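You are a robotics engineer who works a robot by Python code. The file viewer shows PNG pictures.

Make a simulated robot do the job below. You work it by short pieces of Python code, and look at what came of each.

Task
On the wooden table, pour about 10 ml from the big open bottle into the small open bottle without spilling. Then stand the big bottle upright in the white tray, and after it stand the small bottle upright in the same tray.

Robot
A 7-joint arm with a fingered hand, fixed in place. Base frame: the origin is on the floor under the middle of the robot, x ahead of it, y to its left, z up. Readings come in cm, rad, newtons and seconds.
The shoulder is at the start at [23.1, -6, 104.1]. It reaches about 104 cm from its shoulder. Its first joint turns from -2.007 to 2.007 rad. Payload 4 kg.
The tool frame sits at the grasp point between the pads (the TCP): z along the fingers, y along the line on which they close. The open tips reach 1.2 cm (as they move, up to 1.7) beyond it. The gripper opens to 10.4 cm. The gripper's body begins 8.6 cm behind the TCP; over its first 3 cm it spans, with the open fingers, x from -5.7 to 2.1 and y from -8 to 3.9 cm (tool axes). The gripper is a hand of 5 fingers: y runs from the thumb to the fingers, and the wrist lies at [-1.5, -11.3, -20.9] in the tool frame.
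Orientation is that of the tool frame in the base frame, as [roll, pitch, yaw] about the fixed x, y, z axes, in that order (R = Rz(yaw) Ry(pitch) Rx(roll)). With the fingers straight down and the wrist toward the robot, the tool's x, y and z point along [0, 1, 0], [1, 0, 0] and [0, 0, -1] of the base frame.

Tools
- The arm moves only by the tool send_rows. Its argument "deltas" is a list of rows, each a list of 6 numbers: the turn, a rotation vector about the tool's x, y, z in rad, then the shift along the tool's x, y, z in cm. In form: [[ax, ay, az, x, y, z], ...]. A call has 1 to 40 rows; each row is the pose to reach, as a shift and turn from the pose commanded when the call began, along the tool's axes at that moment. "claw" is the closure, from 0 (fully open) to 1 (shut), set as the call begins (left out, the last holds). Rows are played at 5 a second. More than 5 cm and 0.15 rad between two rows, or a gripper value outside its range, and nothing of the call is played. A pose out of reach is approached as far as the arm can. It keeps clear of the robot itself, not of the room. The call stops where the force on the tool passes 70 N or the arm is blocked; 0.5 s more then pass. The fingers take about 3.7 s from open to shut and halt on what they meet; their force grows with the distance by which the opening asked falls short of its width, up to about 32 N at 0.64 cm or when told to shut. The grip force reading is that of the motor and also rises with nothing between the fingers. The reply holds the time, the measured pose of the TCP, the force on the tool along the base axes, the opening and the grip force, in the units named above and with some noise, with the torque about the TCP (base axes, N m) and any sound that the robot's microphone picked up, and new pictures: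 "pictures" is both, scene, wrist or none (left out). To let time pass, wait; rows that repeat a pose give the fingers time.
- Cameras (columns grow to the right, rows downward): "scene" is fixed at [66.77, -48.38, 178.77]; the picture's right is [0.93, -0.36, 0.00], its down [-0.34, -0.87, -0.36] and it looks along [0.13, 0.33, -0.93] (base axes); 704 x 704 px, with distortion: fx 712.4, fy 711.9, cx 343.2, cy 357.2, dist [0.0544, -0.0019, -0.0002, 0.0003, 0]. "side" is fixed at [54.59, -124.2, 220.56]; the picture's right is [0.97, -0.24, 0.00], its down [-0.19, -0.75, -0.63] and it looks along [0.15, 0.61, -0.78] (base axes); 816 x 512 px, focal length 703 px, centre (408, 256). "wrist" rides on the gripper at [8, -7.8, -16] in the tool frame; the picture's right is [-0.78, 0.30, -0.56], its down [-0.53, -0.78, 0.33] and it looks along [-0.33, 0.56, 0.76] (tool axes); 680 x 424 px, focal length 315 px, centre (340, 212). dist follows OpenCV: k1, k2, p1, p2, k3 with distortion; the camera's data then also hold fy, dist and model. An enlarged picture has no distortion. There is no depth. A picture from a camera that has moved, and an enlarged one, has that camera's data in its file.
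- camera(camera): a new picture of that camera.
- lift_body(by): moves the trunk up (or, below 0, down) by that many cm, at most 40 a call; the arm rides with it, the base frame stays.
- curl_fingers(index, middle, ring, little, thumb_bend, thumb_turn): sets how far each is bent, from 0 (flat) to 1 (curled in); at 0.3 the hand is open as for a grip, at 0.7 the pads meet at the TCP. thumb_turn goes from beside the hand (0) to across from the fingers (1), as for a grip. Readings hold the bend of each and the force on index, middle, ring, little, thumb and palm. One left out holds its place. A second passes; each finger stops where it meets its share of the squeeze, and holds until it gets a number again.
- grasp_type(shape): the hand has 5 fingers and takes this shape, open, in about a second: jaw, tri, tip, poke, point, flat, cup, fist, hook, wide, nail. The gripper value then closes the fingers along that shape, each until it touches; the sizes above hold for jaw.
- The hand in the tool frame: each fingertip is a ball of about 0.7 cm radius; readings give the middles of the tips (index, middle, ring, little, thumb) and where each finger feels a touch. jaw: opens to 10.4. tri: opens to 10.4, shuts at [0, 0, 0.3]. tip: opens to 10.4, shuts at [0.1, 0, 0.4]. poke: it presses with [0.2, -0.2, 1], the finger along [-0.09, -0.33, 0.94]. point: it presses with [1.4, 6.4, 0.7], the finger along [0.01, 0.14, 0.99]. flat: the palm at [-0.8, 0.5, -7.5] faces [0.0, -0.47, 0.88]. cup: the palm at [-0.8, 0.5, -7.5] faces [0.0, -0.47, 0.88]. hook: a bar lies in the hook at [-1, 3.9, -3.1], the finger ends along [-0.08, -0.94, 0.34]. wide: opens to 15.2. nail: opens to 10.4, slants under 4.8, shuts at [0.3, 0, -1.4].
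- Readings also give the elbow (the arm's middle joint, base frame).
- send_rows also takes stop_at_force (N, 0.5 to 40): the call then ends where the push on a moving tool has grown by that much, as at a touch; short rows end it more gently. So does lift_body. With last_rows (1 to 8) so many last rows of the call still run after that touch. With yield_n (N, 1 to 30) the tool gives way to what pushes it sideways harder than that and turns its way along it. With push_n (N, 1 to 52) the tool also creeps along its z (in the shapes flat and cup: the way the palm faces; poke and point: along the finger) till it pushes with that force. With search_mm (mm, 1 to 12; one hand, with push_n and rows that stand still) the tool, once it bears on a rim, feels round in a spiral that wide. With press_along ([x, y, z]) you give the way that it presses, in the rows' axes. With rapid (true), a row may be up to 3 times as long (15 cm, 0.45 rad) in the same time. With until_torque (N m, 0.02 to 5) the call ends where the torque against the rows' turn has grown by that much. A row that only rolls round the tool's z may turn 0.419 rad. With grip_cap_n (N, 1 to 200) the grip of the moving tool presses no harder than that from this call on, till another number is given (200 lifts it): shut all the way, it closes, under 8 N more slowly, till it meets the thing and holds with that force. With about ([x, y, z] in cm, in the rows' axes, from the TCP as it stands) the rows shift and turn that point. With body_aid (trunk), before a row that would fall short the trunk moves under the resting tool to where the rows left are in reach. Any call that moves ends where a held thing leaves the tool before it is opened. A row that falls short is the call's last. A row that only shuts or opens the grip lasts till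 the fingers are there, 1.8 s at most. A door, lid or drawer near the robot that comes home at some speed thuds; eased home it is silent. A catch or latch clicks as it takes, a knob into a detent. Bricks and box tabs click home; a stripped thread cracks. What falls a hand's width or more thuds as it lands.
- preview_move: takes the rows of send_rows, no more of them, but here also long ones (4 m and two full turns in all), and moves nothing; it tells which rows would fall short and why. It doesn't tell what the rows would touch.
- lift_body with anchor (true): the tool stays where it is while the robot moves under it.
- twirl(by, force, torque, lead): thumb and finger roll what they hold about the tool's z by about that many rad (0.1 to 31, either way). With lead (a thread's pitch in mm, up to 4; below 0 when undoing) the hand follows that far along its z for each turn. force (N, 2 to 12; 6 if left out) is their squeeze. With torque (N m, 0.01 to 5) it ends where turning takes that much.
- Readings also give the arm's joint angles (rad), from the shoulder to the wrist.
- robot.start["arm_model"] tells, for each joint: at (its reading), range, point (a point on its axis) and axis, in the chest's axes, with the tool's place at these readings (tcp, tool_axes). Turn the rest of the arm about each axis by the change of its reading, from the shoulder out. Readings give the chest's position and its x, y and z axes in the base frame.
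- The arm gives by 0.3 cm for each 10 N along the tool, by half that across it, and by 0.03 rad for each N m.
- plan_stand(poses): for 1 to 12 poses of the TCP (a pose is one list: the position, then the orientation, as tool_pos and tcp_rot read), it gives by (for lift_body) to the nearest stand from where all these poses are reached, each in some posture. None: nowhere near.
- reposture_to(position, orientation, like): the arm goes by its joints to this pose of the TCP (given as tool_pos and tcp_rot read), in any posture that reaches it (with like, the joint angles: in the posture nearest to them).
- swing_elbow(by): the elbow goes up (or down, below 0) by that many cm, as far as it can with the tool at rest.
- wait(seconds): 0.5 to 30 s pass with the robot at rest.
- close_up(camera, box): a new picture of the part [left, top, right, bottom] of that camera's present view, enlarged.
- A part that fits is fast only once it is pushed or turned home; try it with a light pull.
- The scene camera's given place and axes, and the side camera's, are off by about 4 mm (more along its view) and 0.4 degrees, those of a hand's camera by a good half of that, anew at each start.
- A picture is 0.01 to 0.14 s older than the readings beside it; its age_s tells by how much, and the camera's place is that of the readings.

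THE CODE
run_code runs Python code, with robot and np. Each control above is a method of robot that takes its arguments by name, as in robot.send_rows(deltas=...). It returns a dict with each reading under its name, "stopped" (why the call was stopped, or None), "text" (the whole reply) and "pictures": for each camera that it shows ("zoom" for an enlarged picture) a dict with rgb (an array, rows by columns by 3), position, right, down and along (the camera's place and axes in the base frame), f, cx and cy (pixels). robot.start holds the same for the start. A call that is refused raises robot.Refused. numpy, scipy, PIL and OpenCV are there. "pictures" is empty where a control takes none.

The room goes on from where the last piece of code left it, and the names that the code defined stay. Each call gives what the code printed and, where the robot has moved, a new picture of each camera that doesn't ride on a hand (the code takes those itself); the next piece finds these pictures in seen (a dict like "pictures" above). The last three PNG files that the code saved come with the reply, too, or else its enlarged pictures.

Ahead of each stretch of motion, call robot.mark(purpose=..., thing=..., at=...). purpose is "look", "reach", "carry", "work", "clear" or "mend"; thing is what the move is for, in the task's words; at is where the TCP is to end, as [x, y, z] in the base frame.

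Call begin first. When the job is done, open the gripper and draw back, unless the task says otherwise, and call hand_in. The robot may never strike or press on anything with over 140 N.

Request:
begin()

```text
The code runs in /workdir/runs/start0.
clock: 0.0
tool_pos: [71.72, 17.04, 107.09]
tcp_rot: [-3.141, 0.0, 1.571]
force: [0.3, -1.0, 0.4]
ft_torque: [-0.01, 0.0, -0.01]
grip_width: 10.36
grasp_force: 0.1
shape: jaw
bend: [0.3, 0.3, 0.3, 0.3, 0.3, 0.97]
finger forces: [0.0, 0.0, 0.0, 0.1, 0.0, 0.0]
fingertips: [[0.64, 5.79, 0.25], [-1.07, 5.84, 0.38], [-2.87, 5.9, 0.03], [-4.28, 5.71, -1.85], [0.08, -5.83, 0.17]]
joint angles: [-1.656, 0.428, -1.401, 2.026, 0.431, 0.443, 0.073]
elbow: [25.64, 12.44, 142.31]
trunk travel left (down, up): [-57.6, 33.4]
chest position: [23.04, 0.0, 104.01]
chest axes: [[1.0, 0.0, -0.0008], [0.0, 1.0, -0.0003], [0.0008, 0.0003, 1.0]]
at 0 s; pictures: scene, side
```

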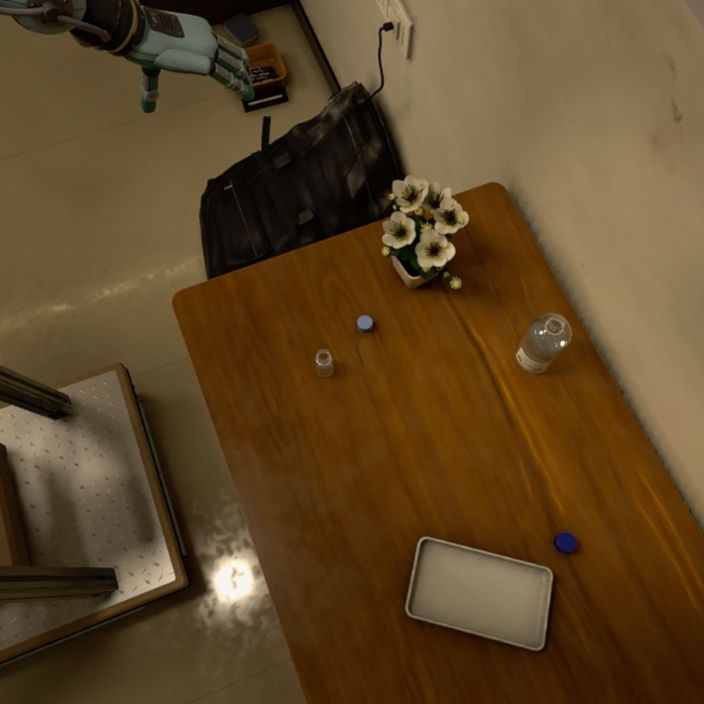

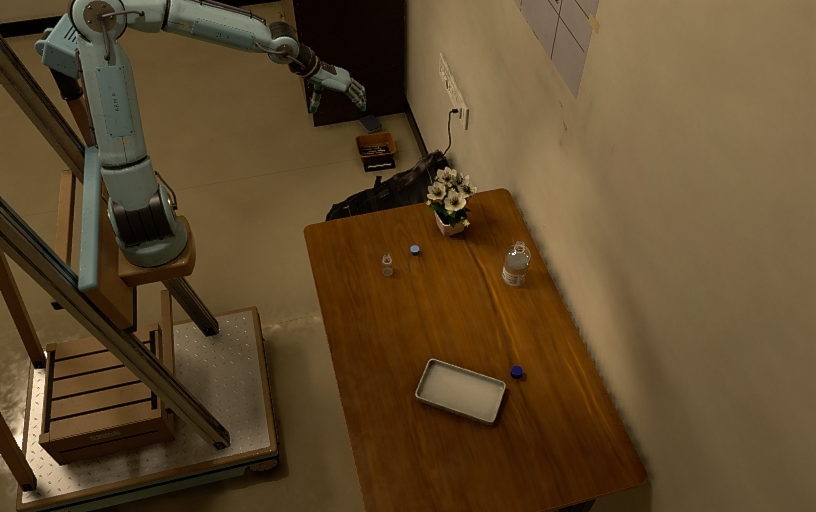

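```python
import PIL.Image as I
print(robot.start.keys())
print(robot.start['arm_model'])
def sv(p,n):
    I.fromarray(p['rgb']).save(n)
z1=robot.close_up(camera='scene',box=[490,290,600,400])['pictures']['zoom'];sv(z1,'a.png')
z2=robot.close_up(camera='scene',box=[280,310,390,420])['pictures']['zoom'];sv(z2,'b.png')
z3=robot.close_up(camera='side',box=[470,225,560,305])['pictures']['zoom'];sv(z3,'c.png')
for z in (z1,z2,z3): print({k:v for k,v in z.items() if k!='rgb'}, z['rgb'].shape)
for k,z in robot.start['pictures'].items(): print(k,{k:v for k,v in z.items() if k!='rgb'})
```

```text
dict_keys(['stopped', 'text', 'clock', 'tool_pos', 'tcp_rot', 'force', 'ft_torque', 'grip_width', 'grasp_force', 'shape', 'bend', 'finger forces', 'fingertips', 'joint angles', 'elbow', 'trunk travel left (down, up)', 'chest position', 'chest axes', 'pictures', 'arm_model'])
{'at': [-1.65702, 0.42795, -1.40132, 2.0272, 0.4304, 0.44349, 0.0733], 'range': [[-1.95477, 1.95477], [-0.31416, 2.70526], [-2.56563, 2.56563], [0.03491, 2.56563], [-2.86234, 2.86234], [-2.00713, 2.00713], [-3.00197, 3.00197]], 'point': [[-0.08, -6.03, -9.95], [-0.08, -6.03, 0.05], [-0.55, -0.77, 11.63], [2.25, 12.44, 38.36], [14.49, 14.73, 35.93], [37.13, 15.53, 24.09], [41.35, 15.53, 18.51]], 'axis': [[0.0008, 0.0003, -1.0], [-0.9963, -0.0862, -0.0008], [-0.0365, 0.4132, 0.9099], [-0.245, 0.879, -0.409], [0.8858, 0.0315, -0.4631], [-0.0582, 0.9973, -0.0437], [0.6025, 0.0003, -0.7981]], 'slides': [False, False, False, False, False, False, False], 'tcp': [48.5, 17.04, 3.18], 'tool_axes': [[0.0002, 1.0, 0.0004], [1.0, -0.0002, 0.0008], [0.0008, 0.0004, -1.0]]}
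{'position': array([ 66.77, -48.38, 178.77]), 'right': array([ 0.9331, -0.3596,  0.    ]), 'down': array([-0.3361, -0.8721, -0.3557]), 'along': array([ 0.1279,  0.3319, -0.9346]), 'f': 4569.0, 'cx': -935.0, 'cy': 429.7, 'age_s': 0.113} (704, 704, 3)
{'position': array([ 66.77, -48.38, 178.77]), 'right': array([ 0.9331, -0.3596,  0.    ]), 'down': array([-0.3361, -0.8721, -0.3557]), 'along': array([ 0.1279,  0.3319, -0.9346]), 'f': 4555.4, 'cx': 404.5, 'cy': 302.0, 'age_s': 0.113} (704, 704, 3)
{'position': array([  54.59, -124.2 ,  220.56]), 'right': array([ 0.9697, -0.2442,  0.    ]), 'down': array([-0.1898, -0.7539, -0.629 ]), 'along': array([ 0.1536,  0.61  , -0.7774]), 'f': 4501.5, 'cx': -276.8, 'cy': 198.4, 'age_s': 0.106} (512, 816, 3)
scene {'position': array([ 66.77, -48.38, 178.77]), 'right': array([ 0.9331, -0.3596,  0.    ]), 'down': array([-0.3361, -0.8721, -0.3557]), 'along': array([ 0.1279,  0.3319, -0.9346]), 'f': 712.4, 'cx': 343.2, 'cy': 357.2, 'fy': 711.9, 'dist': array([ 0.0544, -0.0019, -0.0002,  0.0003,  0.    ]), 'model': 'radial', 'age_s': 0.113}
wrist {'position': array([ 63.84,  25.  , 123.07]), 'right': array([ 0.2967, -0.7747,  0.5585]), 'down': array([-0.7774, -0.5356, -0.33  ]), 'along': array([ 0.5547, -0.3362, -0.7611]), 'f': 315.4, 'cx': 340.0, 'cy': 212.0, 'age_s': 0.12}
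side {'position': array([  54.59, -124.2 ,  220.56]), 'right': array([ 0.9697, -0.2442,  0.    ]), 'down': array([-0.1898, -0.7539, -0.629 ]), 'along': array([ 0.1536,  0.61  , -0.7774]), 'f': 703.4, 'cx': 408.0, 'cy': 256.0, 'age_s': 0.106}
at 0 s; pictures: a.png, b.png, c.png
```

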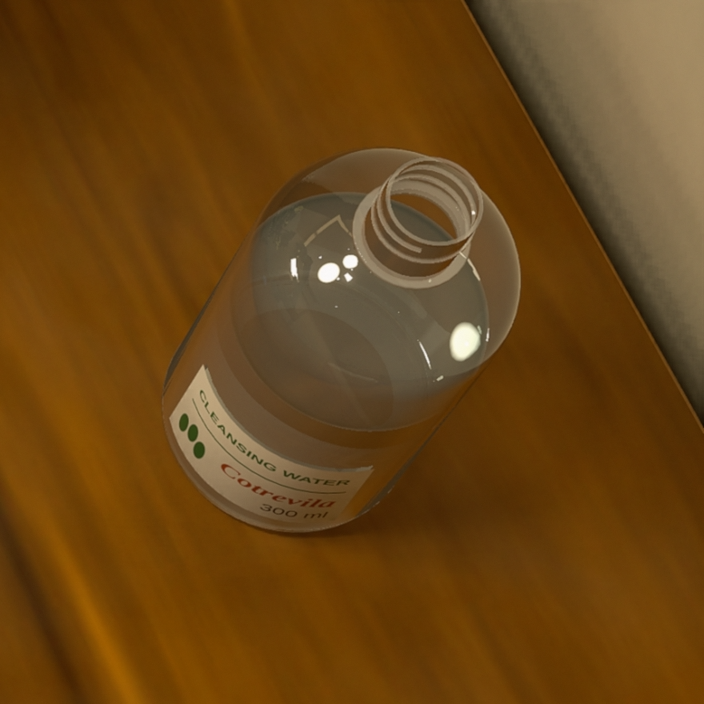

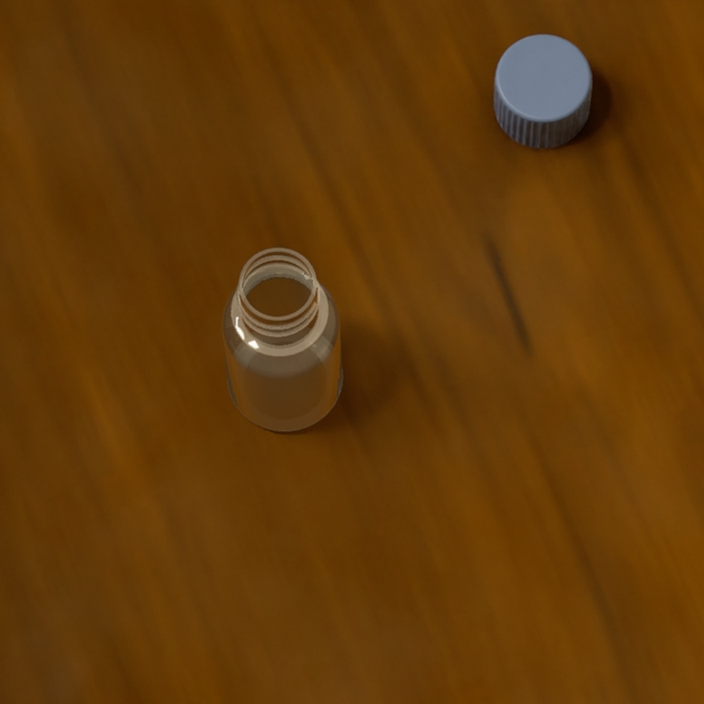

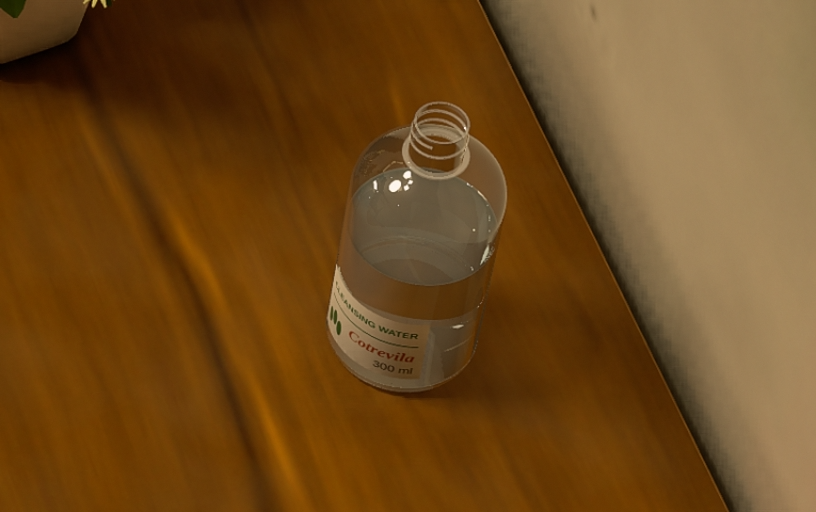

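```python
z4=robot.close_up(camera='side',box=[345,225,435,305])['pictures']['zoom'];sv(z4,'a.png')
z5=robot.close_up(camera='side',box=[400,340,540,440])['pictures']['zoom'];sv(z5,'b.png')
z6=robot.close_up(camera='scene',box=[390,490,590,690])['pictures']['zoom'];sv(z6,'c.png')
sv(robot.start['pictures']['wrist'],'/workdir/runs/start0/w0.jpg')
```

```text
at 0 s; pictures: a.png, b.png, c.png
```

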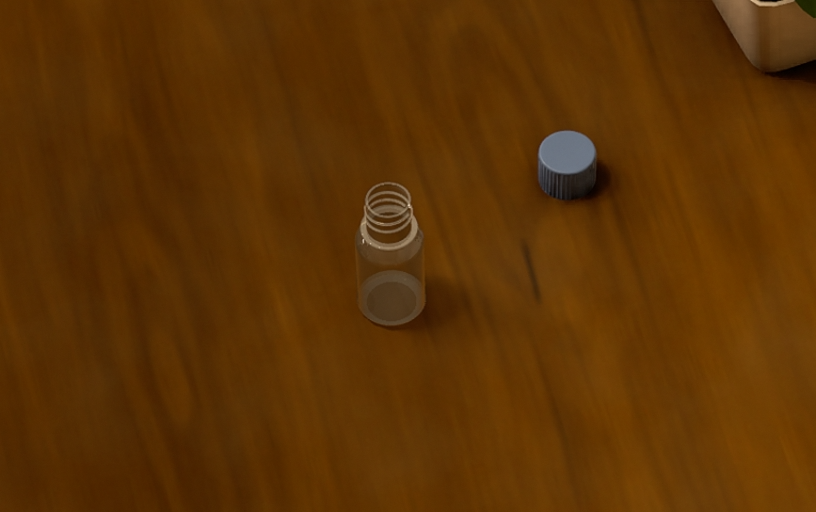

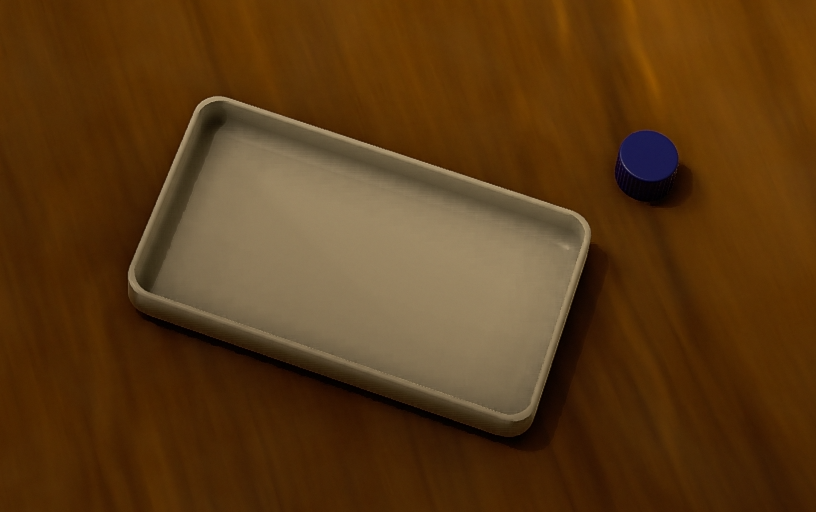

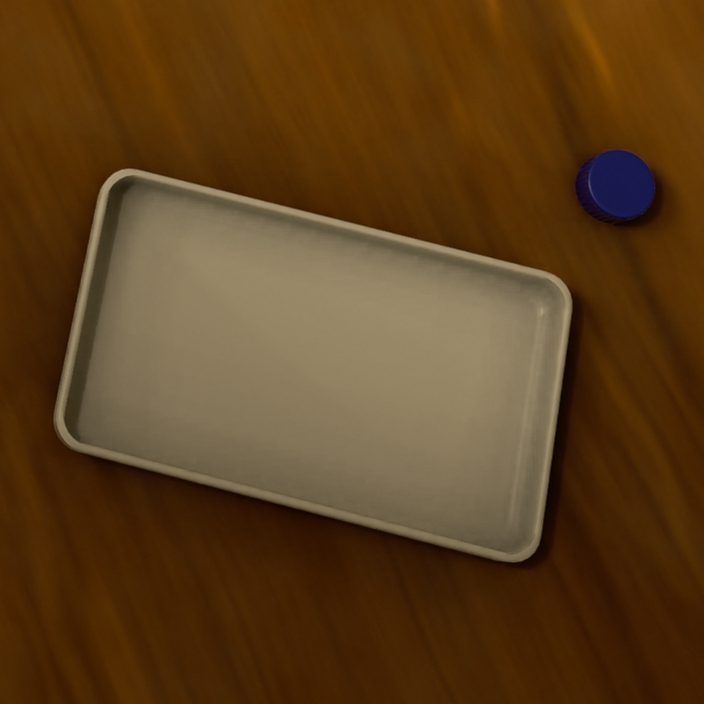

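View /workdir/runs/start0/w0.jpg

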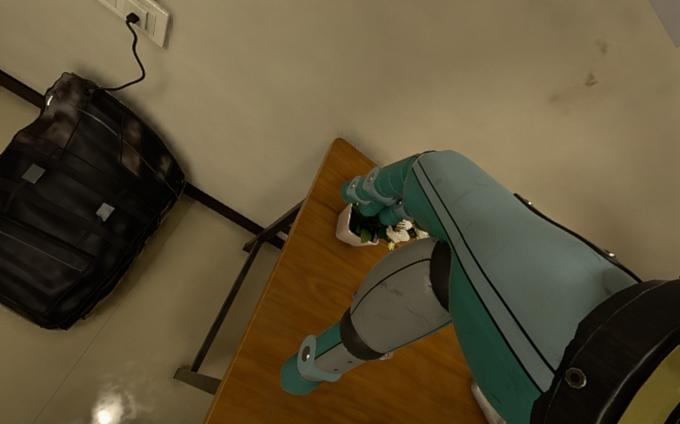

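```python
import cv2
from scipy.spatial.transform import Rotation as Rot
def ray(p,u,v):
    if 'dist' in p:
        K=np.array([[p['f'],0,p['cx']],[0,p['fy'],p['cy']],[0,0,1]])
        x,y=cv2.undistortPoints(np.array([[[u,v]]],float),K,np.array(p['dist'])).ravel()
    else:
        x,y=(u-p['cx'])/p['f'],(v-p['cy'])/p['f']
    d=p['along']+x*p['right']+y*p['down']
    return np.array(p['position'],float),d/np.linalg.norm(d)
def tri(*obs):
    A=np.zeros((3,3));b=np.zeros(3);rs=[ray(*o) for o in obs]
    for o,d in rs:
        M=np.eye(3)-np.outer(d,d);A+=M;b+=M@o
    X=np.linalg.solve(A,b)
    return X.round(2),[round(float(np.linalg.norm(np.cross(X-o,d))),2) for o,d in rs]
def onz(p,u,v,z):
    o,d=ray(p,u,v);return o+d*(z-o[2])/d[2]
def proj(p,X):
    X=np.asarray(X,float)-p['position']
    x,y=X@p['right']/(X@p['along']),X@p['down']/(X@p['along'])
    if 'dist' in p:
        k1,k2,p1,p2,k3=p['dist'];r2=x*x+y*y;s=1+k1*r2+k2*r2*r2
        return np.stack([p['cx']+p['f']*(x*s+2*p1*x*y+p2*(r2+2*x*x)),p['cy']+p['fy']*(y*s+p1*(r2+2*y*y)+2*p2*x*y)],-1)
    return np.stack([p['cx']+p['f']*x,p['cy']+p['f']*y],-1)
print('big mouth',tri((z1,434,200),(z3,442,122)))
print('small mouth',tri((z2,278,284),(z4,388,200)))
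print('cap small top',tri((z2,543,78),(z4,567.5,152)))
print('cap big top',tri((z6,621.5,185),(z5,649,156)))
print('mark',tri((z2,526,349),(z4,537,299)),tri((z2,489,238),(z4,524,243)))
print('small bottom',tri((z2,286,380),(z4,391,298)))
for a,b in [((112,175),(205,99)),((565,280),(585,215)),((531,555),(523,419)),((60,440),(130,285))]:
    print('tray',tri((z6,*a),(z5,*b)))
S=robot.start['pictures']
print('table corners',tri((S['scene'],175,294),(S['side'],306,227)),tri((S['scene'],500,184),(S['side'],507,189)),tri((S['scene'],500,184),(S['side'],507,189),(S['wrist'],338,138)))
```

```text
big mouth (array([109.81, -21.1 ,  85.28]), [0.22, 0.22])
small mouth (array([ 77.67, -11.04,  77.94]), [0.26, 0.26])
cap small top (array([86.44, -6.44, 73.05]), [0.25, 0.25])
cap big top (array([100.62, -48.85,  73.14]), [0.26, 0.26])
mark (array([ 83.59, -12.49,  71.32]), [0.27, 0.27]) (array([83.85, -9.28, 71.1 ]), [0.28, 0.28])
small bottom (array([ 77.64, -11.17,  71.59]), [0.28, 0.28])
tray (array([ 81.37, -41.  ,  73.32]), [0.28, 0.28])
tray (array([ 96.58, -51.33,  73.71]), [0.29, 0.29])
tray (array([ 90.79, -60.04,  73.22]), [0.33, 0.33])
tray (array([ 75.46, -49.6 ,  73.44]), [0.24, 0.24])
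table corners (array([59.03, 11.15, 70.07]), [0.29, 0.29]) (array([118.57,   9.93,  72.03]), [0.17, 0.17]) (array([118.46,   9.8 ,  72.15]), [0.23, 0.12, 0.11])
at 0 s; pictures: none, as the robot has not moved
```

```python
def zoom(cam,X,half):
    p=robot.start['pictures'][cam]
    u,v=proj(p,X)
    if cam=='scene': box=[u-half,v-half,u+half,v+half]
    else: box=[u-half*816/512,v-half,u+half*816/512,v+half]
    return robot.close_up(camera=cam,box=[int(round(b)) for b in box])['pictures']['zoom']
zb1=zoom('scene',[109.8,-21.1,78.5],36); zb2=zoom('side',[109.8,-21.1,78],26)
def big(p,n,s=1.5):
    im=I.fromarray(p['rgb']);im.resize((int(im.width*s),int(im.height*s)),I.LANCZOS).save(n)
sv(zb1,'a.png');sv(zb2,'b.png')
print(zb1['f'],zb2['f'])
```

```text
6980.8 6914.9
at 0 s; pictures: a.png, b.png
```

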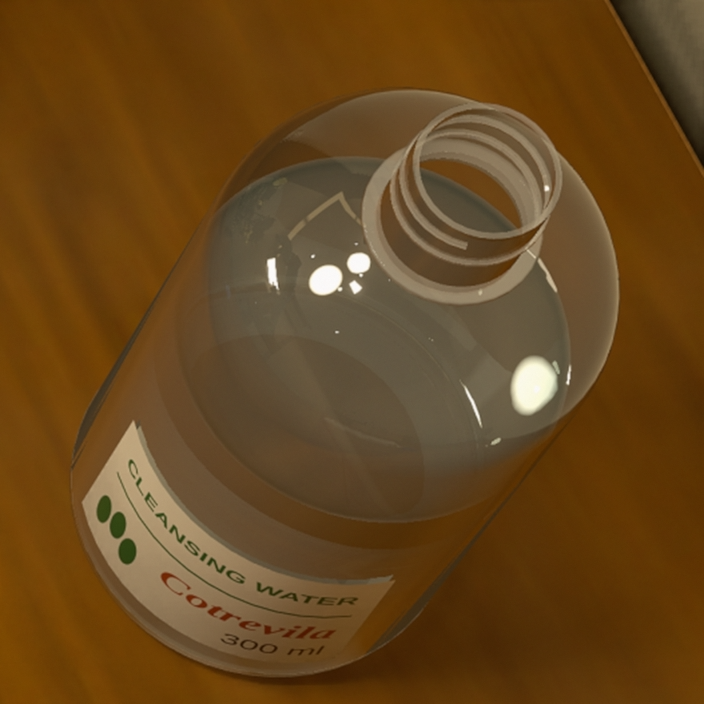

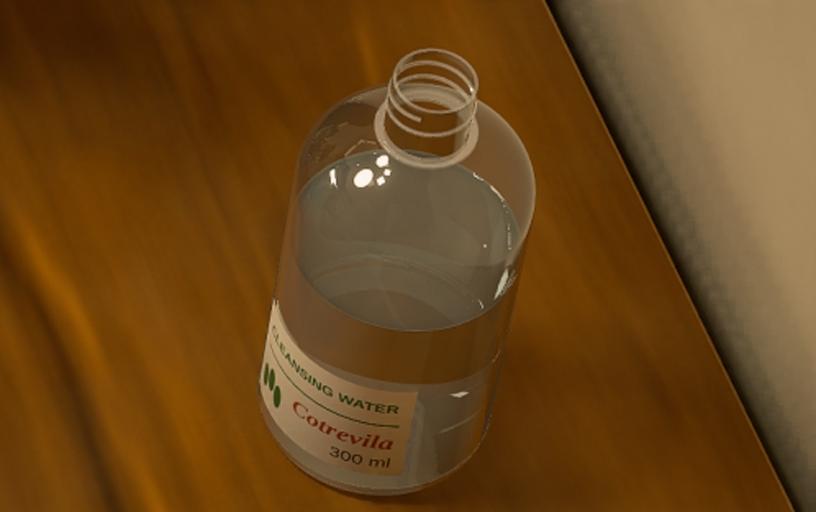

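```python
from scipy.optimize import least_squares
def circ(c,r,n=np.array([0,0,1.]),N=200):
    n=np.array(n,float);n/=np.linalg.norm(n)
    a=np.cross(n,[0.3,0.5,0.1]);a/=np.linalg.norm(a);b=np.cross(n,a)
    t=np.linspace(0,2*np.pi,N)[:,None]
    return np.array(c)+r*(np.cos(t)*a+np.sin(t)*b)
def fitc(p,pts,z):
    P=np.array([onz(p,u,v,z)[:2] for u,v in pts])
    s=least_squares(lambda q:np.linalg.norm(P-q[:2],axis=1)-q[2],[*P.mean(0),1])
    return s.x.round(3),np.abs(s.fun).max().round(3)
rim1=[(412,160),(440,115),(480,103),(530,120),(561,170),(545,217),(495,237),(440,216)]
rim2=[(392,80),(405,56),(433,48),(465,60),(478,83),(465,106),(437,113),(405,102)]
print(fitc(zb1,rim1,85.28),fitc(zb2,rim2,85.28))
liq1=[(215,212),(260,176),(330,156),(400,163),(540,262),(570,340),(440,517),(380,521),(300,502),(230,452),(187,380)]
liq2=[(297,205),(330,167),(380,150),(470,170),(510,213),(519,250),(480,315),(420,331),(350,315),(303,275)]
for z in [77,78,78.5,79,80]:print(z,fitc(zb1,liq1,z),fitc(zb2,liq2,z))
bot1=[(73,510),(100,580),(160,640),(230,671),(290,677),(350,660)]
bot2=[(262,425),(290,462),(330,486),(380,495),(430,486),(470,460)]
for z in [71,71.5,72]:print(z,fitc(zb1,bot1,z),fitc(zb2,bot2,z))
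fl1=[(363,210),(380,167),(385,270),(450,304),(505,293),(540,255)]
fl2=[(375,125),(390,152),(430,168),(465,156),(479,130)]
for z in [82.5,83,83.5]:print(z,fitc(zb1,fl1,z),fitc(zb2,fl2,z))
zs1=zoom('scene',[77.65,-11.1,74.7],22); zs2=zoom('side',[77.65,-11.1,74.7],16)
sv(zs1,'a.png');sv(zs2,'b.png')
```

```text
(array([110.055, -21.068,   1.071]), np.float64(0.021)) (array([109.55 , -21.221,   1.085]), np.float64(0.016))
77 (array([110.872, -20.564,   3.108]), np.float64(0.045)) (array([110.262, -19.929,   3.057]), np.float64(0.05))
78 (array([110.438, -20.837,   3.078]), np.float64(0.044)) (array([109.874, -20.655,   3.036]), np.float64(0.05))
78.5 (array([110.222, -20.974,   3.062]), np.float64(0.044)) (array([109.68 , -21.018,   3.025]), np.float64(0.049))
79 (array([110.005, -21.11 ,   3.047]), np.float64(0.044)) (array([109.486, -21.381,   3.014]), np.float64(0.049))
80 (array([109.572, -21.384,   3.017]), np.float64(0.043)) (array([109.099, -22.108,   2.993]), np.float64(0.049))
71 (array([110.388, -20.882,   3.07 ]), np.float64(0.024)) (array([109.796, -20.689,   3.149]), np.float64(0.019))
71.5 (array([110.185, -21.009,   3.056]), np.float64(0.024)) (array([109.611, -21.035,   3.138]), np.float64(0.019))
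72 (array([109.983, -21.137,   3.041]), np.float64(0.024)) (array([109.427, -21.381,   3.128]), np.float64(0.019))
82.5 (array([110.477, -20.831,   1.348]), np.float64(0.016)) (array([109.937, -20.544,   1.335]), np.float64(0.026))
83 (array([110.25 , -20.974,   1.341]), np.float64(0.016)) (array([109.736, -20.92 ,   1.33 ]), np.float64(0.026))
83.5 (array([110.023, -21.117,   1.334]), np.float64(0.015)) (array([109.536, -21.295,   1.325]), np.float64(0.026))
at 0 s; pictures: a.png, b.png
```

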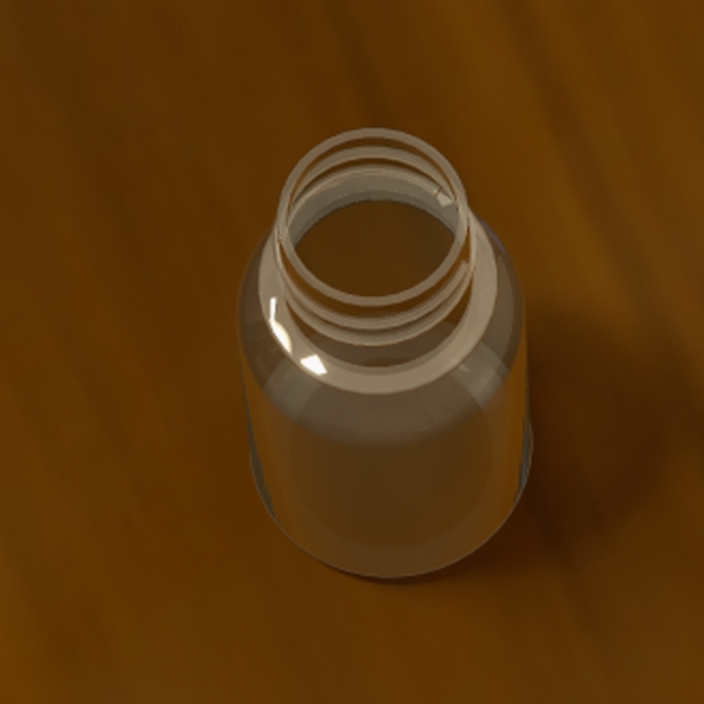

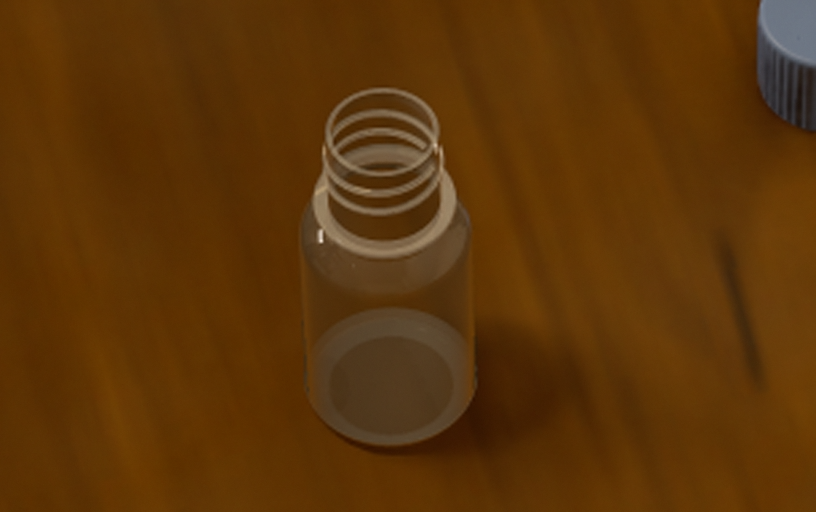

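```python
def Rof(r): return Rot.from_euler('xyz',r['tcp_rot']).as_matrix()
def tips(r): return np.array(r['tool_pos'])+np.array(r['fingertips'])@Rof(r).T
def draw(p,n,pts=(),curves=(),s=1,gain=1.0):
    im=np.ascontiguousarray(np.clip(p['rgb'].astype(float)*gain,0,255).astype(np.uint8))
    if s!=1: im=cv2.resize(im,None,fx=s,fy=s,interpolation=cv2.INTER_CUBIC)
    for X in pts:
        u,v=proj(p,X)*s;cv2.drawMarker(im,(int(round(u)),int(round(v))),(255,0,0),cv2.MARKER_CROSS,9,1)
    for C in curves:
        q=(proj(p,C)*s*16).round().astype(np.int32);cv2.polylines(im,[q],False,(0,255,0),1,cv2.LINE_AA,4)
    I.fromarray(im).save(n)
r0=robot.start
zh1=zoom('scene',[68,16,116],100); zh2=zoom('side',[68,16,116],50)
draw(zh1,'a.png',list(tips(r0))+[r0['tool_pos']],gain=1.5);draw(zh2,'b.png',list(tips(r0))+[r0['tool_pos']],gain=1.5)
draw(S['wrist'],'c.png',list(tips(r0))+[r0['tool_pos']],s=1.5,gain=1.3)
rs1=[(277,220),(300,160),(370,127),(440,155),(468,215),(445,275),(372,306),(305,282)]
rs2=[(325,133),(340,101),(381,88),(422,100),(440,133),(424,164),(382,177),(341,165)]
print(fitc(zs1,rs1,77.94),fitc(zs2,rs2,77.94))
bs1=[(252,470),(280,530),(330,567),(390,578),(460,556),(515,505),(533,440)]
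bs2=[(307,390),(330,426),(388,446),(450,427),(476,385)]
for z in(71.3,71.6,71.9):print(z,fitc(zs1,bs1,z),fitc(zs2,bs2,z))
```

```text
Traceback (most recent call last):
  File "code6", line 13, in <module>
    zh1=zoom('scene',[68,16,116],100); zh2=zoom('side',[68,16,116],50)
  File "code4", line 7, in zoom
    return robot.close_up(camera=cam,box=[int(round(b)) for b in box])['pictures']['zoom']
           ~~~~~~~~~~~~~~^^^^^^^^^^^^^^^^^^^^^^^^^^^^^^^^^^^^^^^^^^^^^
Refused: -51 is not a number from 0 to 704
at 0 s; pictures: none, as the robot has not moved
```

```python
SZ={'scene':(704,704),'side':(816,512),'wrist':(680,424)}
def zoom(cam,X,half,p=None):
    if p is None: p=robot.start['pictures'][cam] if cam!='wrist' else robot.camera(camera='wrist')['pictures']['wrist']
    u,v=proj(p,X);W,H=SZ[cam];hw=half*W/H
    u=np.clip(u,hw,W-hw);v=np.clip(v,half,H-half)
    return robot.close_up(camera=cam,box=[int(round(b)) for b in [u-hw,v-half,u+hw,v+half]])['pictures']['zoom']
zh1=zoom('scene',[68,16,112],100); zh2=zoom('side',[68,16,116],50)
draw(zh1,'a.png',list(tips(r0))+[r0['tool_pos']],gain=1.5);draw(zh2,'b.png',list(tips(r0))+[r0['tool_pos']],gain=1.5)
draw(S['wrist'],'c.png',list(tips(r0))+[r0['tool_pos']],s=1.5,gain=1.3)
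rs1=[(277,220),(300,160),(370,127),(440,155),(468,215),(445,275),(372,306),(305,282)]
rs2=[(325,133),(340,101),(381,88),(422,100),(440,133),(424,164),(382,177),(341,165)]
print(fitc(zs1,rs1,77.94),fitc(zs2,rs2,77.94))
bs1=[(252,470),(280,530),(330,567),(390,578),(460,556),(515,505),(533,440)]
bs2=[(307,390),(330,426),(388,446),(450,427),(476,385)]
for z in(71.3,71.6,71.9):print(z,fitc(zs1,bs1,z),fitc(zs2,bs2,z))
```

```text
(array([ 77.921, -11.063,   0.926]), np.float64(0.011)) (array([ 77.407, -11.037,   0.942]), np.float64(0.021))
71.3 (array([ 77.954, -10.996,   1.453]), np.float64(0.029)) (array([ 77.424, -10.968,   1.429]), np.float64(0.004))
71.6 (array([ 77.922, -11.1  ,   1.449]), np.float64(0.029)) (array([ 77.378, -11.196,   1.426]), np.float64(0.004))
71.9 (array([ 77.891, -11.205,   1.445]), np.float64(0.029)) (array([ 77.332, -11.423,   1.423]), np.float64(0.004))
at 0 s; pictures: a.png, b.png, c.png
```

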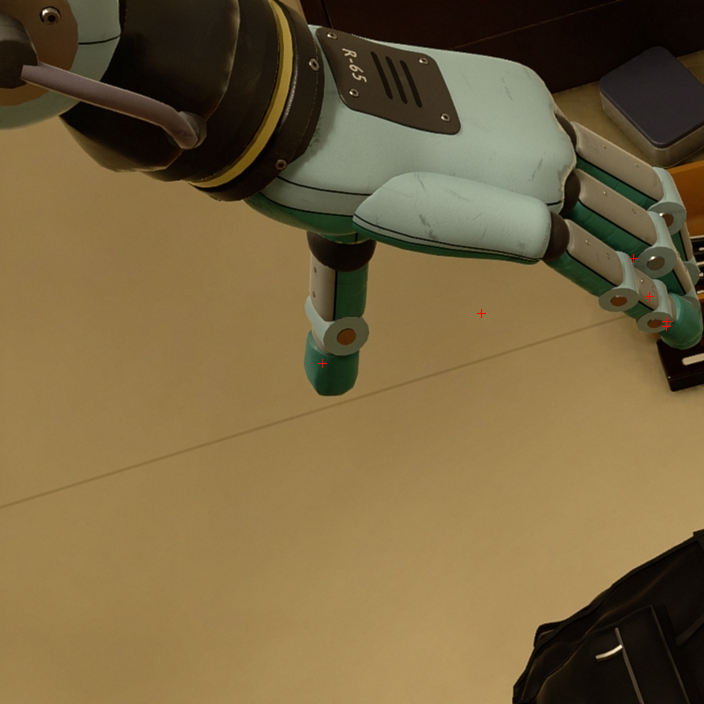

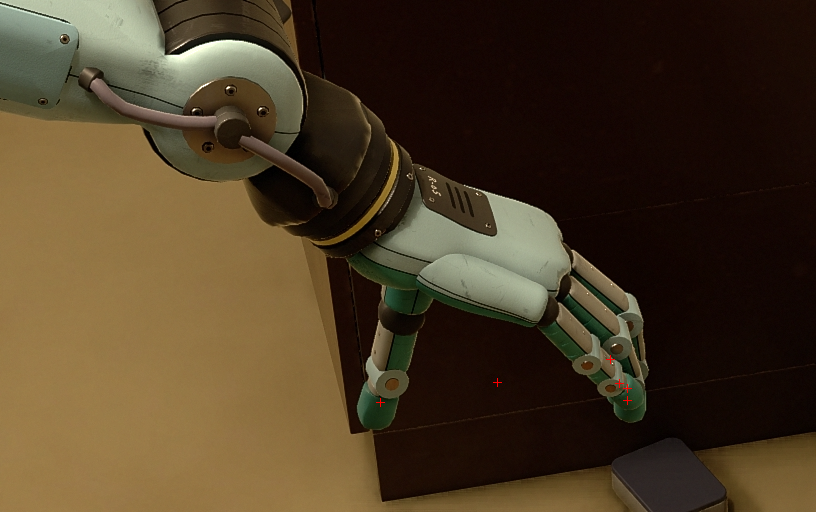

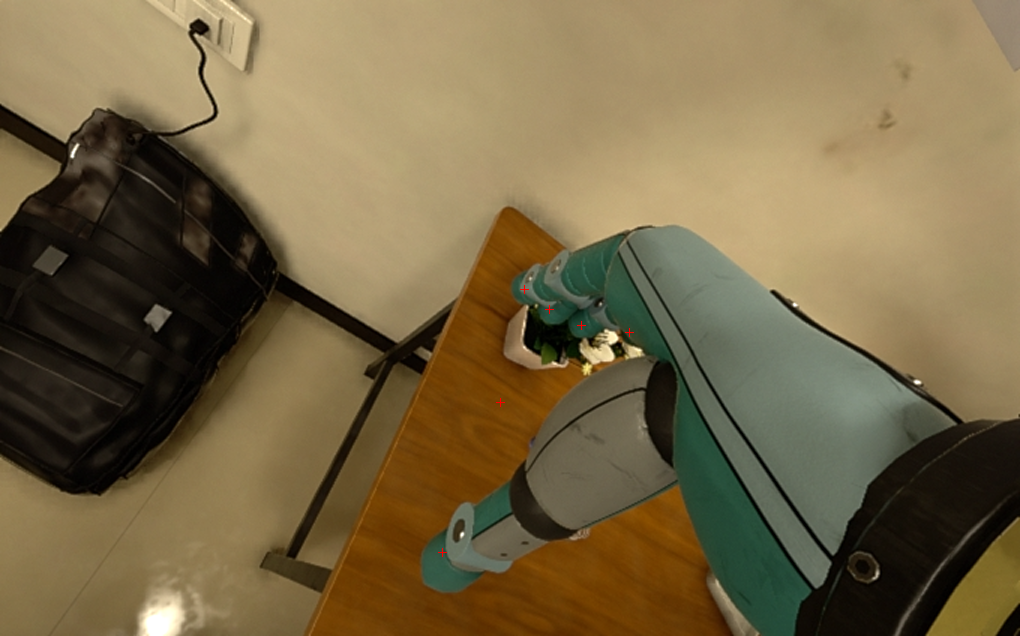

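```python
zf1=zoom('scene',[97,0,80],75); zf2=zoom('side',[97,0,80],50)
sv(zf1,'a.png');sv(zf2,'b.png')
from scipy.spatial.transform import Slerp, RotationSpline
from scipy.interpolate import CubicSpline, PchipInterpolator
def Rside(psi,tilt):
    psi,t=np.radians([psi,tilt]);h=np.array([np.cos(psi),np.sin(psi),0]);up=np.array([0,0,1.])
    z=h*np.cos(t)-up*np.sin(t);x=up*np.cos(t)+h*np.sin(t)
    return np.stack([x,np.cross(z,x),z],1)
cmdP=np.array(r0['tool_pos'],float);cmdR=Rof(r0)
def rows_from(poses,P0=None,R0=None):
    P0=cmdP if P0 is None else P0;R0=cmdR if R0 is None else R0
    return [[*map(float,Rot.from_matrix(R0.T@R).as_rotvec()),*map(float,R0.T@(np.array(P)-P0))] for P,R in poses]
Rg=Rside(30,12)
pv=robot.preview_move(deltas=rows_from([([95,-22,100],Rg),([104,-24.5,85],Rg),([111,-20.4,79.3],Rg)]))
print(pv)
print(np.degrees(Rot.from_matrix(cmdR.T@Rg).magnitude()))
```

```text
{'stopped': None, 'text': 'every row is in reach\nfingertips at the last pose, as now bent (base frame): [[114.2, -25.2, 79.9], [114.0, -25.4, 78.2], [113.4, -25.8, 76.6], [111.4, -26.7, 75.6], [108.2, -15.2, 79.3]]', 'every row is in reach': '', 'fingertips at the last pose, as now bent (base frame)': [[114.2, -25.2, 79.9], [114.0, -25.4, 78.2], [113.4, -25.8, 76.6], [111.4, -26.7, 75.6], [108.2, -15.2, 79.3]], 'pictures': {}}
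95.41816138948556
at 0 s; pictures: scene, side, a.png, b.png
```

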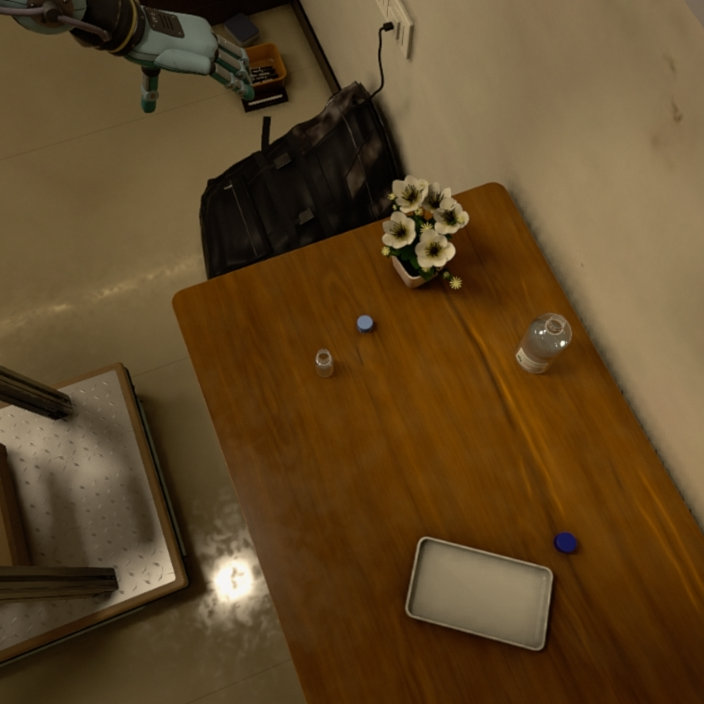

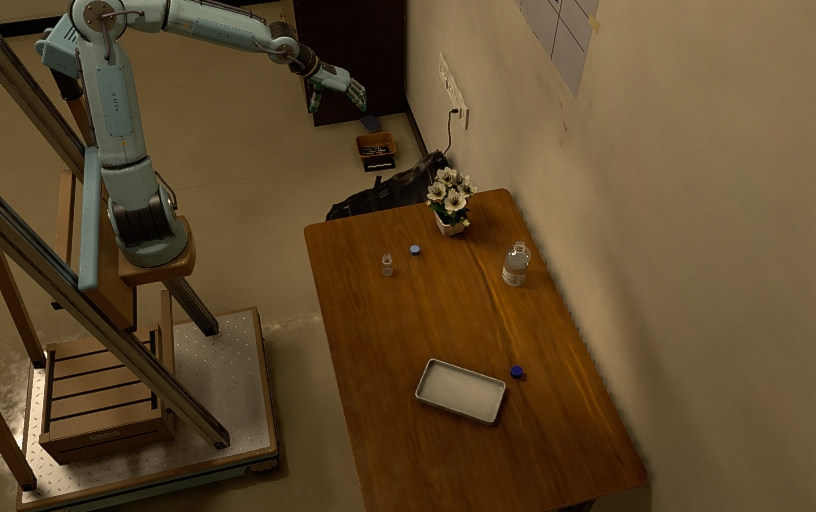

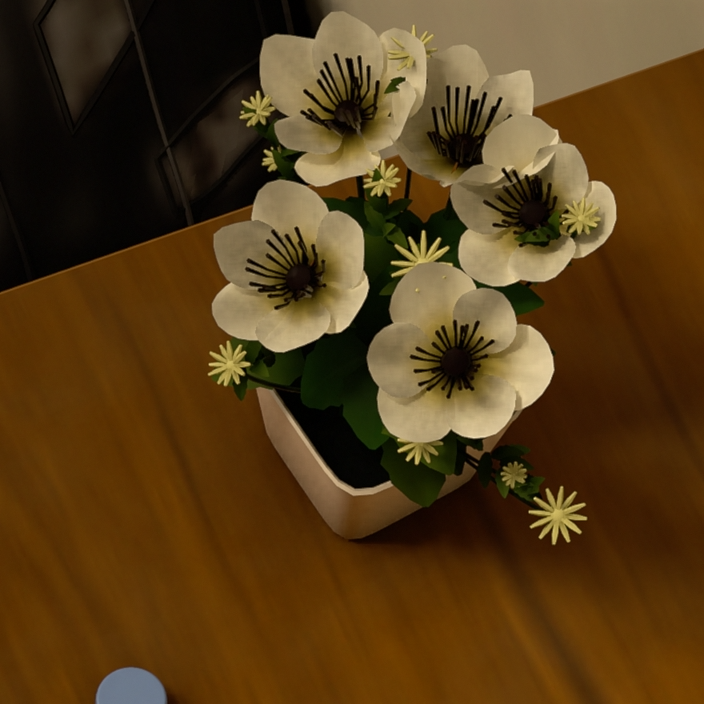

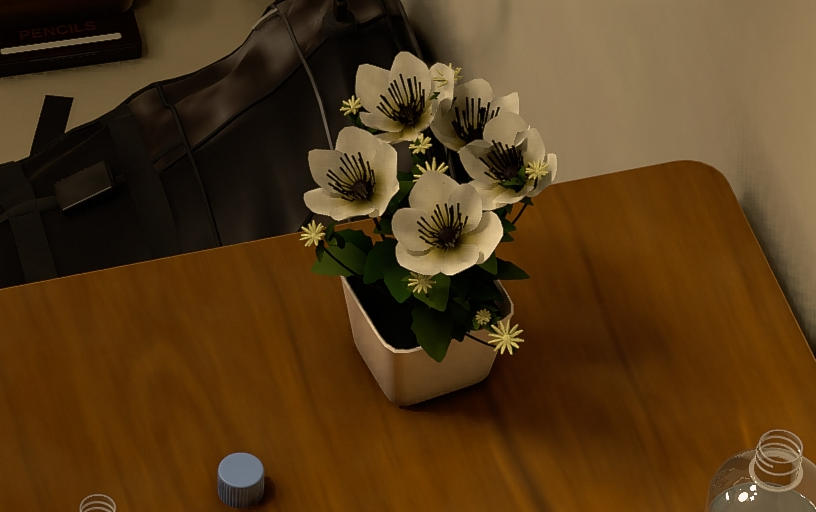

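```python
fl=[((558,515),(506,338)),((228,363),(313,233)),((257,108),(350,106)),((581,217),(537,170)),((455,362),(443,234)),((347,115),(403,108)),((382,180),(420,144))]
for a,b in fl: print(tri((zf1,*a),(zf2,*b)))
AM=robot.start['arm_model'];q0=np.array(AM['at']);RG=np.array(AM['range'])
chestP=np.array(r0['chest position']);chestR=np.array(r0['chest axes']).T
def fk(q,cP=None):
    cP=chestP if cP is None else cP
    R=np.eye(3);t=np.zeros(3);pts=[]
    for i in range(7):
        p=np.array(AM['point'][i]);a=np.array(AM['axis'][i]);a=a/np.linalg.norm(a)
        pts.append(R@p+t)
        Ri=Rot.from_rotvec(a*(q[i]-q0[i])).as_matrix()
        t=t+R@(p-Ri@p);R=R@Ri
    P=R@np.array(AM['tcp'])+t;Rt=R@np.array(AM['tool_axes']).T
    return cP+chestR@P,chestR@Rt,cP+np.array(pts)@chestR.T
def ik(P,R,q):
    q=np.array(q,float)
    def f(x):
        p,r,_=fk(x);return np.r_[(p-P),30*Rot.from_matrix(r@R.T).as_rotvec(),0.3*(x-q)]
    s=least_squares(f,np.clip(q,RG[:,0]+1e-3,RG[:,1]-1e-3),bounds=(RG[:,0],RG[:,1]));return s.x,np.linalg.norm(s.fun[:6])
def simpath(keys,q,n=8):
    P0,R0,_=fk(q)
    for P,R in keys:
        sl=Slerp([0,1],Rot.from_matrix([R0,R]))
        for s in np.linspace(0,1,n+1)[1:]:
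            q,e=ik(P0+(np.array(P)-P0)*s,sl(s).as_matrix(),q)
        P0,R0=np.array(P,float),R
        pts=fk(q)[2];print(np.round(P,1),'q',q.round(2),'err',round(e,2),'elbow',pts[3].round(0),'wrist',pts[5].round(0))
    return q
for psi,pp,pt in[(25,20,-10),(25,45,-10)]:
    simpath([([95,-22,100],Rside(psi,12)),([111,-20.4,79.3],Rside(psi,12)),([74,-14,88],Rside(pp,40)),([72,-13,76],Rside(pp,90)),([90,-53,80],Rside(pt,12))],q0);print()
```

```text
(array([99.45, -9.56, 83.48]), [0.24, 0.24])
(array([91.41, -1.47, 84.96]), [0.21, 0.21])
(array([95.73,  6.76, 85.25]), [0.28, 0.28])
(array([103.33,  -1.59,  86.8 ]), [0.23, 0.23])
(array([97.28, -5.14, 87.23]), [0.31, 0.31])
(array([97.99,  4.75, 86.48]), [0.24, 0.24])
(array([98.21,  2.31, 86.12]), [0.23, 0.23])
[ 95 -22 100] q [ 0.22  0.68 -0.09  1.99 -0.1  -0.94  1.54] err 0.0 elbow [ 52. -13. 134.] wrist [ 71. -20. 103.]
[111.  -20.4  79.3] q [ 0.16  1.3  -0.06  1.27  0.04 -0.83  1.48] err 0.0 elbow [ 64. -13. 112.] wrist [ 87. -19.  82.]
[ 74 -14  88] q [-0.07  0.57 -0.19  2.54  0.29 -0.97  1.21] err 0.0 elbow [ 49.  -5. 138.] wrist [ 54.  -9. 100.]
[ 72 -13  76] q [-0.81  1.03 -0.91  2.18  0.86  0.14  0.63] err 0.0 elbow [ 51.  19. 124.] wrist [67. -3. 97.]
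[ 90 -53  80] q [ 0.39  1.21 -0.27  1.58  0.34 -0.98  1.57] err 0.0 elbow [ 60. -23. 116.] wrist [ 72. -38.  83.]

[ 95 -22 100] q [ 0.22  0.68 -0.09  1.99 -0.1  -0.94  1.54] err 0.0 elbow [ 52. -13. 134.] wrist [ 71. -20. 103.]
[111.  -20.4  79.3] q [ 0.16  1.3  -0.06  1.27  0.04 -0.83  1.48] err 0.0 elbow [ 64. -13. 112.] wrist [ 87. -19.  82.]
[ 74 -14  88] q [ 0.16  0.59 -0.23  2.49 -0.45 -1.01  1.28] err 0.0 elbow [ 49. -11. 137.] wrist [ 54. -18. 100.]
[ 72 -13  76] q [-0.57  0.85 -0.66  2.29  0.15 -0.28  0.82] err 0.0 elbow [ 53.  10. 130.] wrist [63. -6. 97.]
[ 90 -53  80] q [ 0.35  1.22 -0.33  1.58  0.35 -0.97  1.61] err 0.0 elbow [ 61. -22. 115.] wrist [ 72. -38.  83.]
at 0 s; pictures: none, as the robot has not moved
```

```python
def smooth(keys,n,ts=None,ease=True):
    Ps=np.array([cmdP]+[k[0] for k in keys],float);Rs=[cmdR]+[k[1] for k in keys]
    rv=np.array([Rot.from_matrix(cmdR.T@R).as_rotvec() for R in Rs])
    if ts is None:
        d=np.sqrt((np.diff(Ps,axis=0)**2).sum(1)+((20*np.diff(rv,axis=0))**2).sum(1))+1e-6;ts=np.r_[0,np.cumsum(d)]/d.sum()
    u=np.linspace(0,1,n+1)[1:];s=u*u*(3-2*u) if ease else u
    cp=CubicSpline(ts,Ps,bc_type='natural');cr=CubicSpline(ts,rv,bc_type='natural')
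    return [(cp(x),cmdR@Rot.from_rotvec(cr(x)).as_matrix()) for x in s]
LOG=[]
def go(poses,**kw):
    global cmdP,cmdR,last
    r=robot.send_rows(deltas=rows_from(poses),**kw);last=r
    if r['stopped']:
        print('STOPPED',r['stopped']);cmdP,cmdR=np.array(r['tool_pos'],float),Rof(r)
    else: cmdP,cmdR=np.array(poses[-1][0],float),poses[-1][1]
    LOG.append((r,cmdP.copy(),cmdR.copy()))
    return r
def err(r): print('pos err',(np.array(r['tool_pos'])-cmdP).round(2),'rot err deg',np.degrees(Rot.from_matrix(Rof(r)@cmdR.T).as_rotvec()).round(2))
B=np.array([109.8,-21.1]);PSI=25;Rg=Rside(PSI,10);h=np.array([np.cos(np.radians(PSI)),np.sin(np.radians(PSI)),0])
pre=np.r_[B,82]-8*h
path=smooth([([85,-15,100],Rside(45,40)),(pre,Rg)],18)
print(np.array([p for p,_ in path]).round(1))
print(robot.preview_move(deltas=rows_from(path))['text'])
robot.mark(purpose='reach',thing='big bottle',at=[111.2,-20.5,79.2])
r=go(path,pictures='wrist');print(r['text']);err(r)
w1=r['pictures']['wrist'];draw(w1,'a.png',list(tips(r)),[circ([*B,85.28],1.08),circ([*B,71.6],3.1)],s=1.5,gain=1.3)
```

```text
[[ 71.9  16.5 107.1]
 [ 72.3  14.9 107. ]
 [ 73.   12.3 106.9]
 [ 73.9   9.  106.7]
 [ 75.    5.2 106.4]
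 [ 76.4   1.  105.9]
 [ 78.   -3.4 105.1]
 [ 79.9  -7.6 104. ]
 [ 82.2 -11.5 102.3]
 [ 84.9 -14.8 100.1]
 [ 87.8 -17.5  97.4]
 [ 90.9 -19.5  94.3]
 [ 93.9 -21.1  91.2]
 [ 96.7 -22.3  88.2]
 [ 99.1 -23.2  85.7]
 [101.  -23.9  83.7]
 [102.1 -24.3  82.4]
 [102.5 -24.5  82. ]]
every row is in reach
fingertips at the last pose, as now bent (base frame): [[105.3, -29.6, 82.6], [105.2, -29.7, 80.9], [104.5, -30.0, 79.3], [102.5, -30.7, 78.2], [100.2, -19.0, 82.0]]
Traceback (most recent call last):
  File "code10", line 26, in <module>
    r=go(path,pictures='wrist');print(r['text']);err(r)
  File "code10", line 13, in go
    r=robot.send_rows(deltas=rows_from(poses),**kw);last=r
Refused: row 7 steps farther than a row can; nothing moved
at 0 s; pictures: scene, side
```

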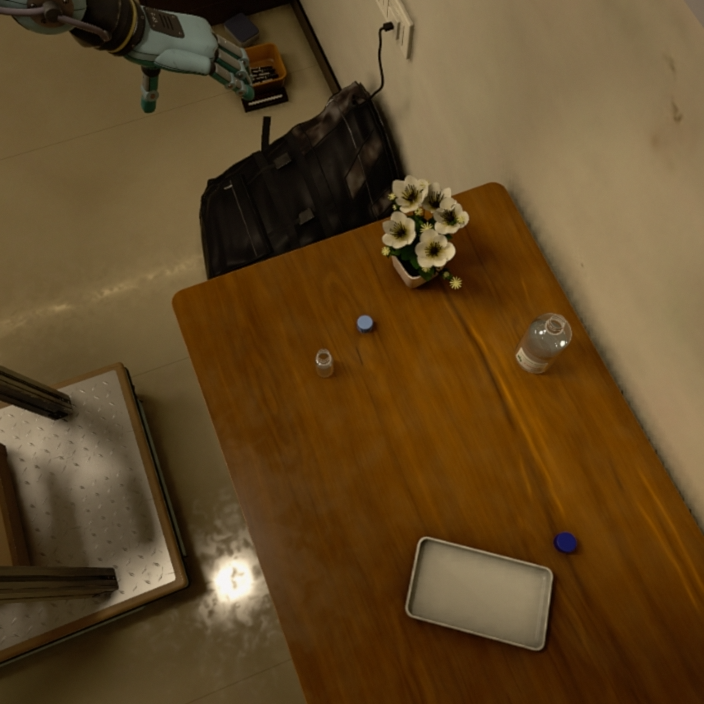

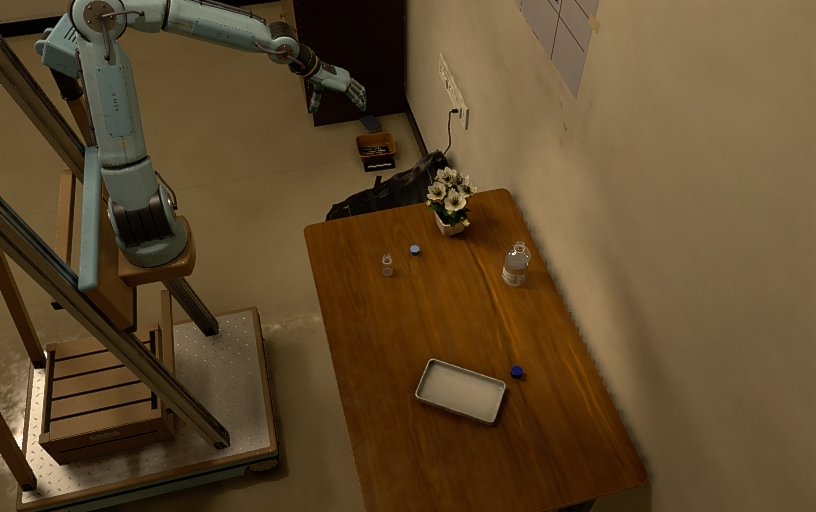

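```python
def steps(path):
    pp=[(cmdP,cmdR)]+list(path)
    return max(np.linalg.norm(a[0]-b[0]) for a,b in zip(pp,pp[1:])),max(Rot.from_matrix(a[1].T@b[1]).magnitude() for a,b in zip(pp,pp[1:]))
path=smooth([([85,-15,100],Rside(45,40)),(pre,Rg)],22);print(steps(path))
robot.mark(purpose='reach',thing='big bottle',at=[111.2,-20.5,79.2])
r=go(path,pictures='wrist');print(r['text']);err(r)
w1=r['pictures']['wrist'];draw(w1,'a.png',list(tips(r)),[circ([*B,85.28],1.08),circ([*B,71.6],3.1)],s=1.5,gain=1.3)
```

```text
(np.float64(3.9514499792544155), 0.1277035581123)
clock: 9.3
tool_pos: [102.57, -24.53, 81.93]
tcp_rot: [-3.123, -1.396, 0.42]
force: [0.1, -0.4, 0.0]
ft_torque: [0.01, 0.01, -0.01]
grip_width: 10.36
grasp_force: 0.0
shape: jaw
bend: [0.3, 0.3, 0.3, 0.3, 0.3, 0.97]
finger forces: [0.0, 0.0, 0.0, 0.0, 0.1, 0.0]
fingertips: [[0.64, 5.79, 0.25], [-1.07, 5.84, 0.38], [-2.87, 5.9, 0.03], [-4.28, 5.71, -1.85], [0.08, -5.83, 0.17]]
joint angles: [0.703, 1.269, 0.585, 1.604, -0.208, -0.981, 0.984]
elbow: [56.21, -31.29, 113.32]
joints allow a turn about the tool's z of: [3.665, -6.109]
trunk travel left (down, up): [-57.6, 33.4]
chest position: [23.13, 0.02, 104.05]
chest axes: [[1.0, 0.0, -0.0011], [0.0, 1.0, 0.0008], [0.0011, -0.0008, 1.0]]
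pos err [ 0.02 -0.05 -0.07] rot err deg [0.16 0.09 0.11]
at 9 s; pictures: scene, side, a.png
```

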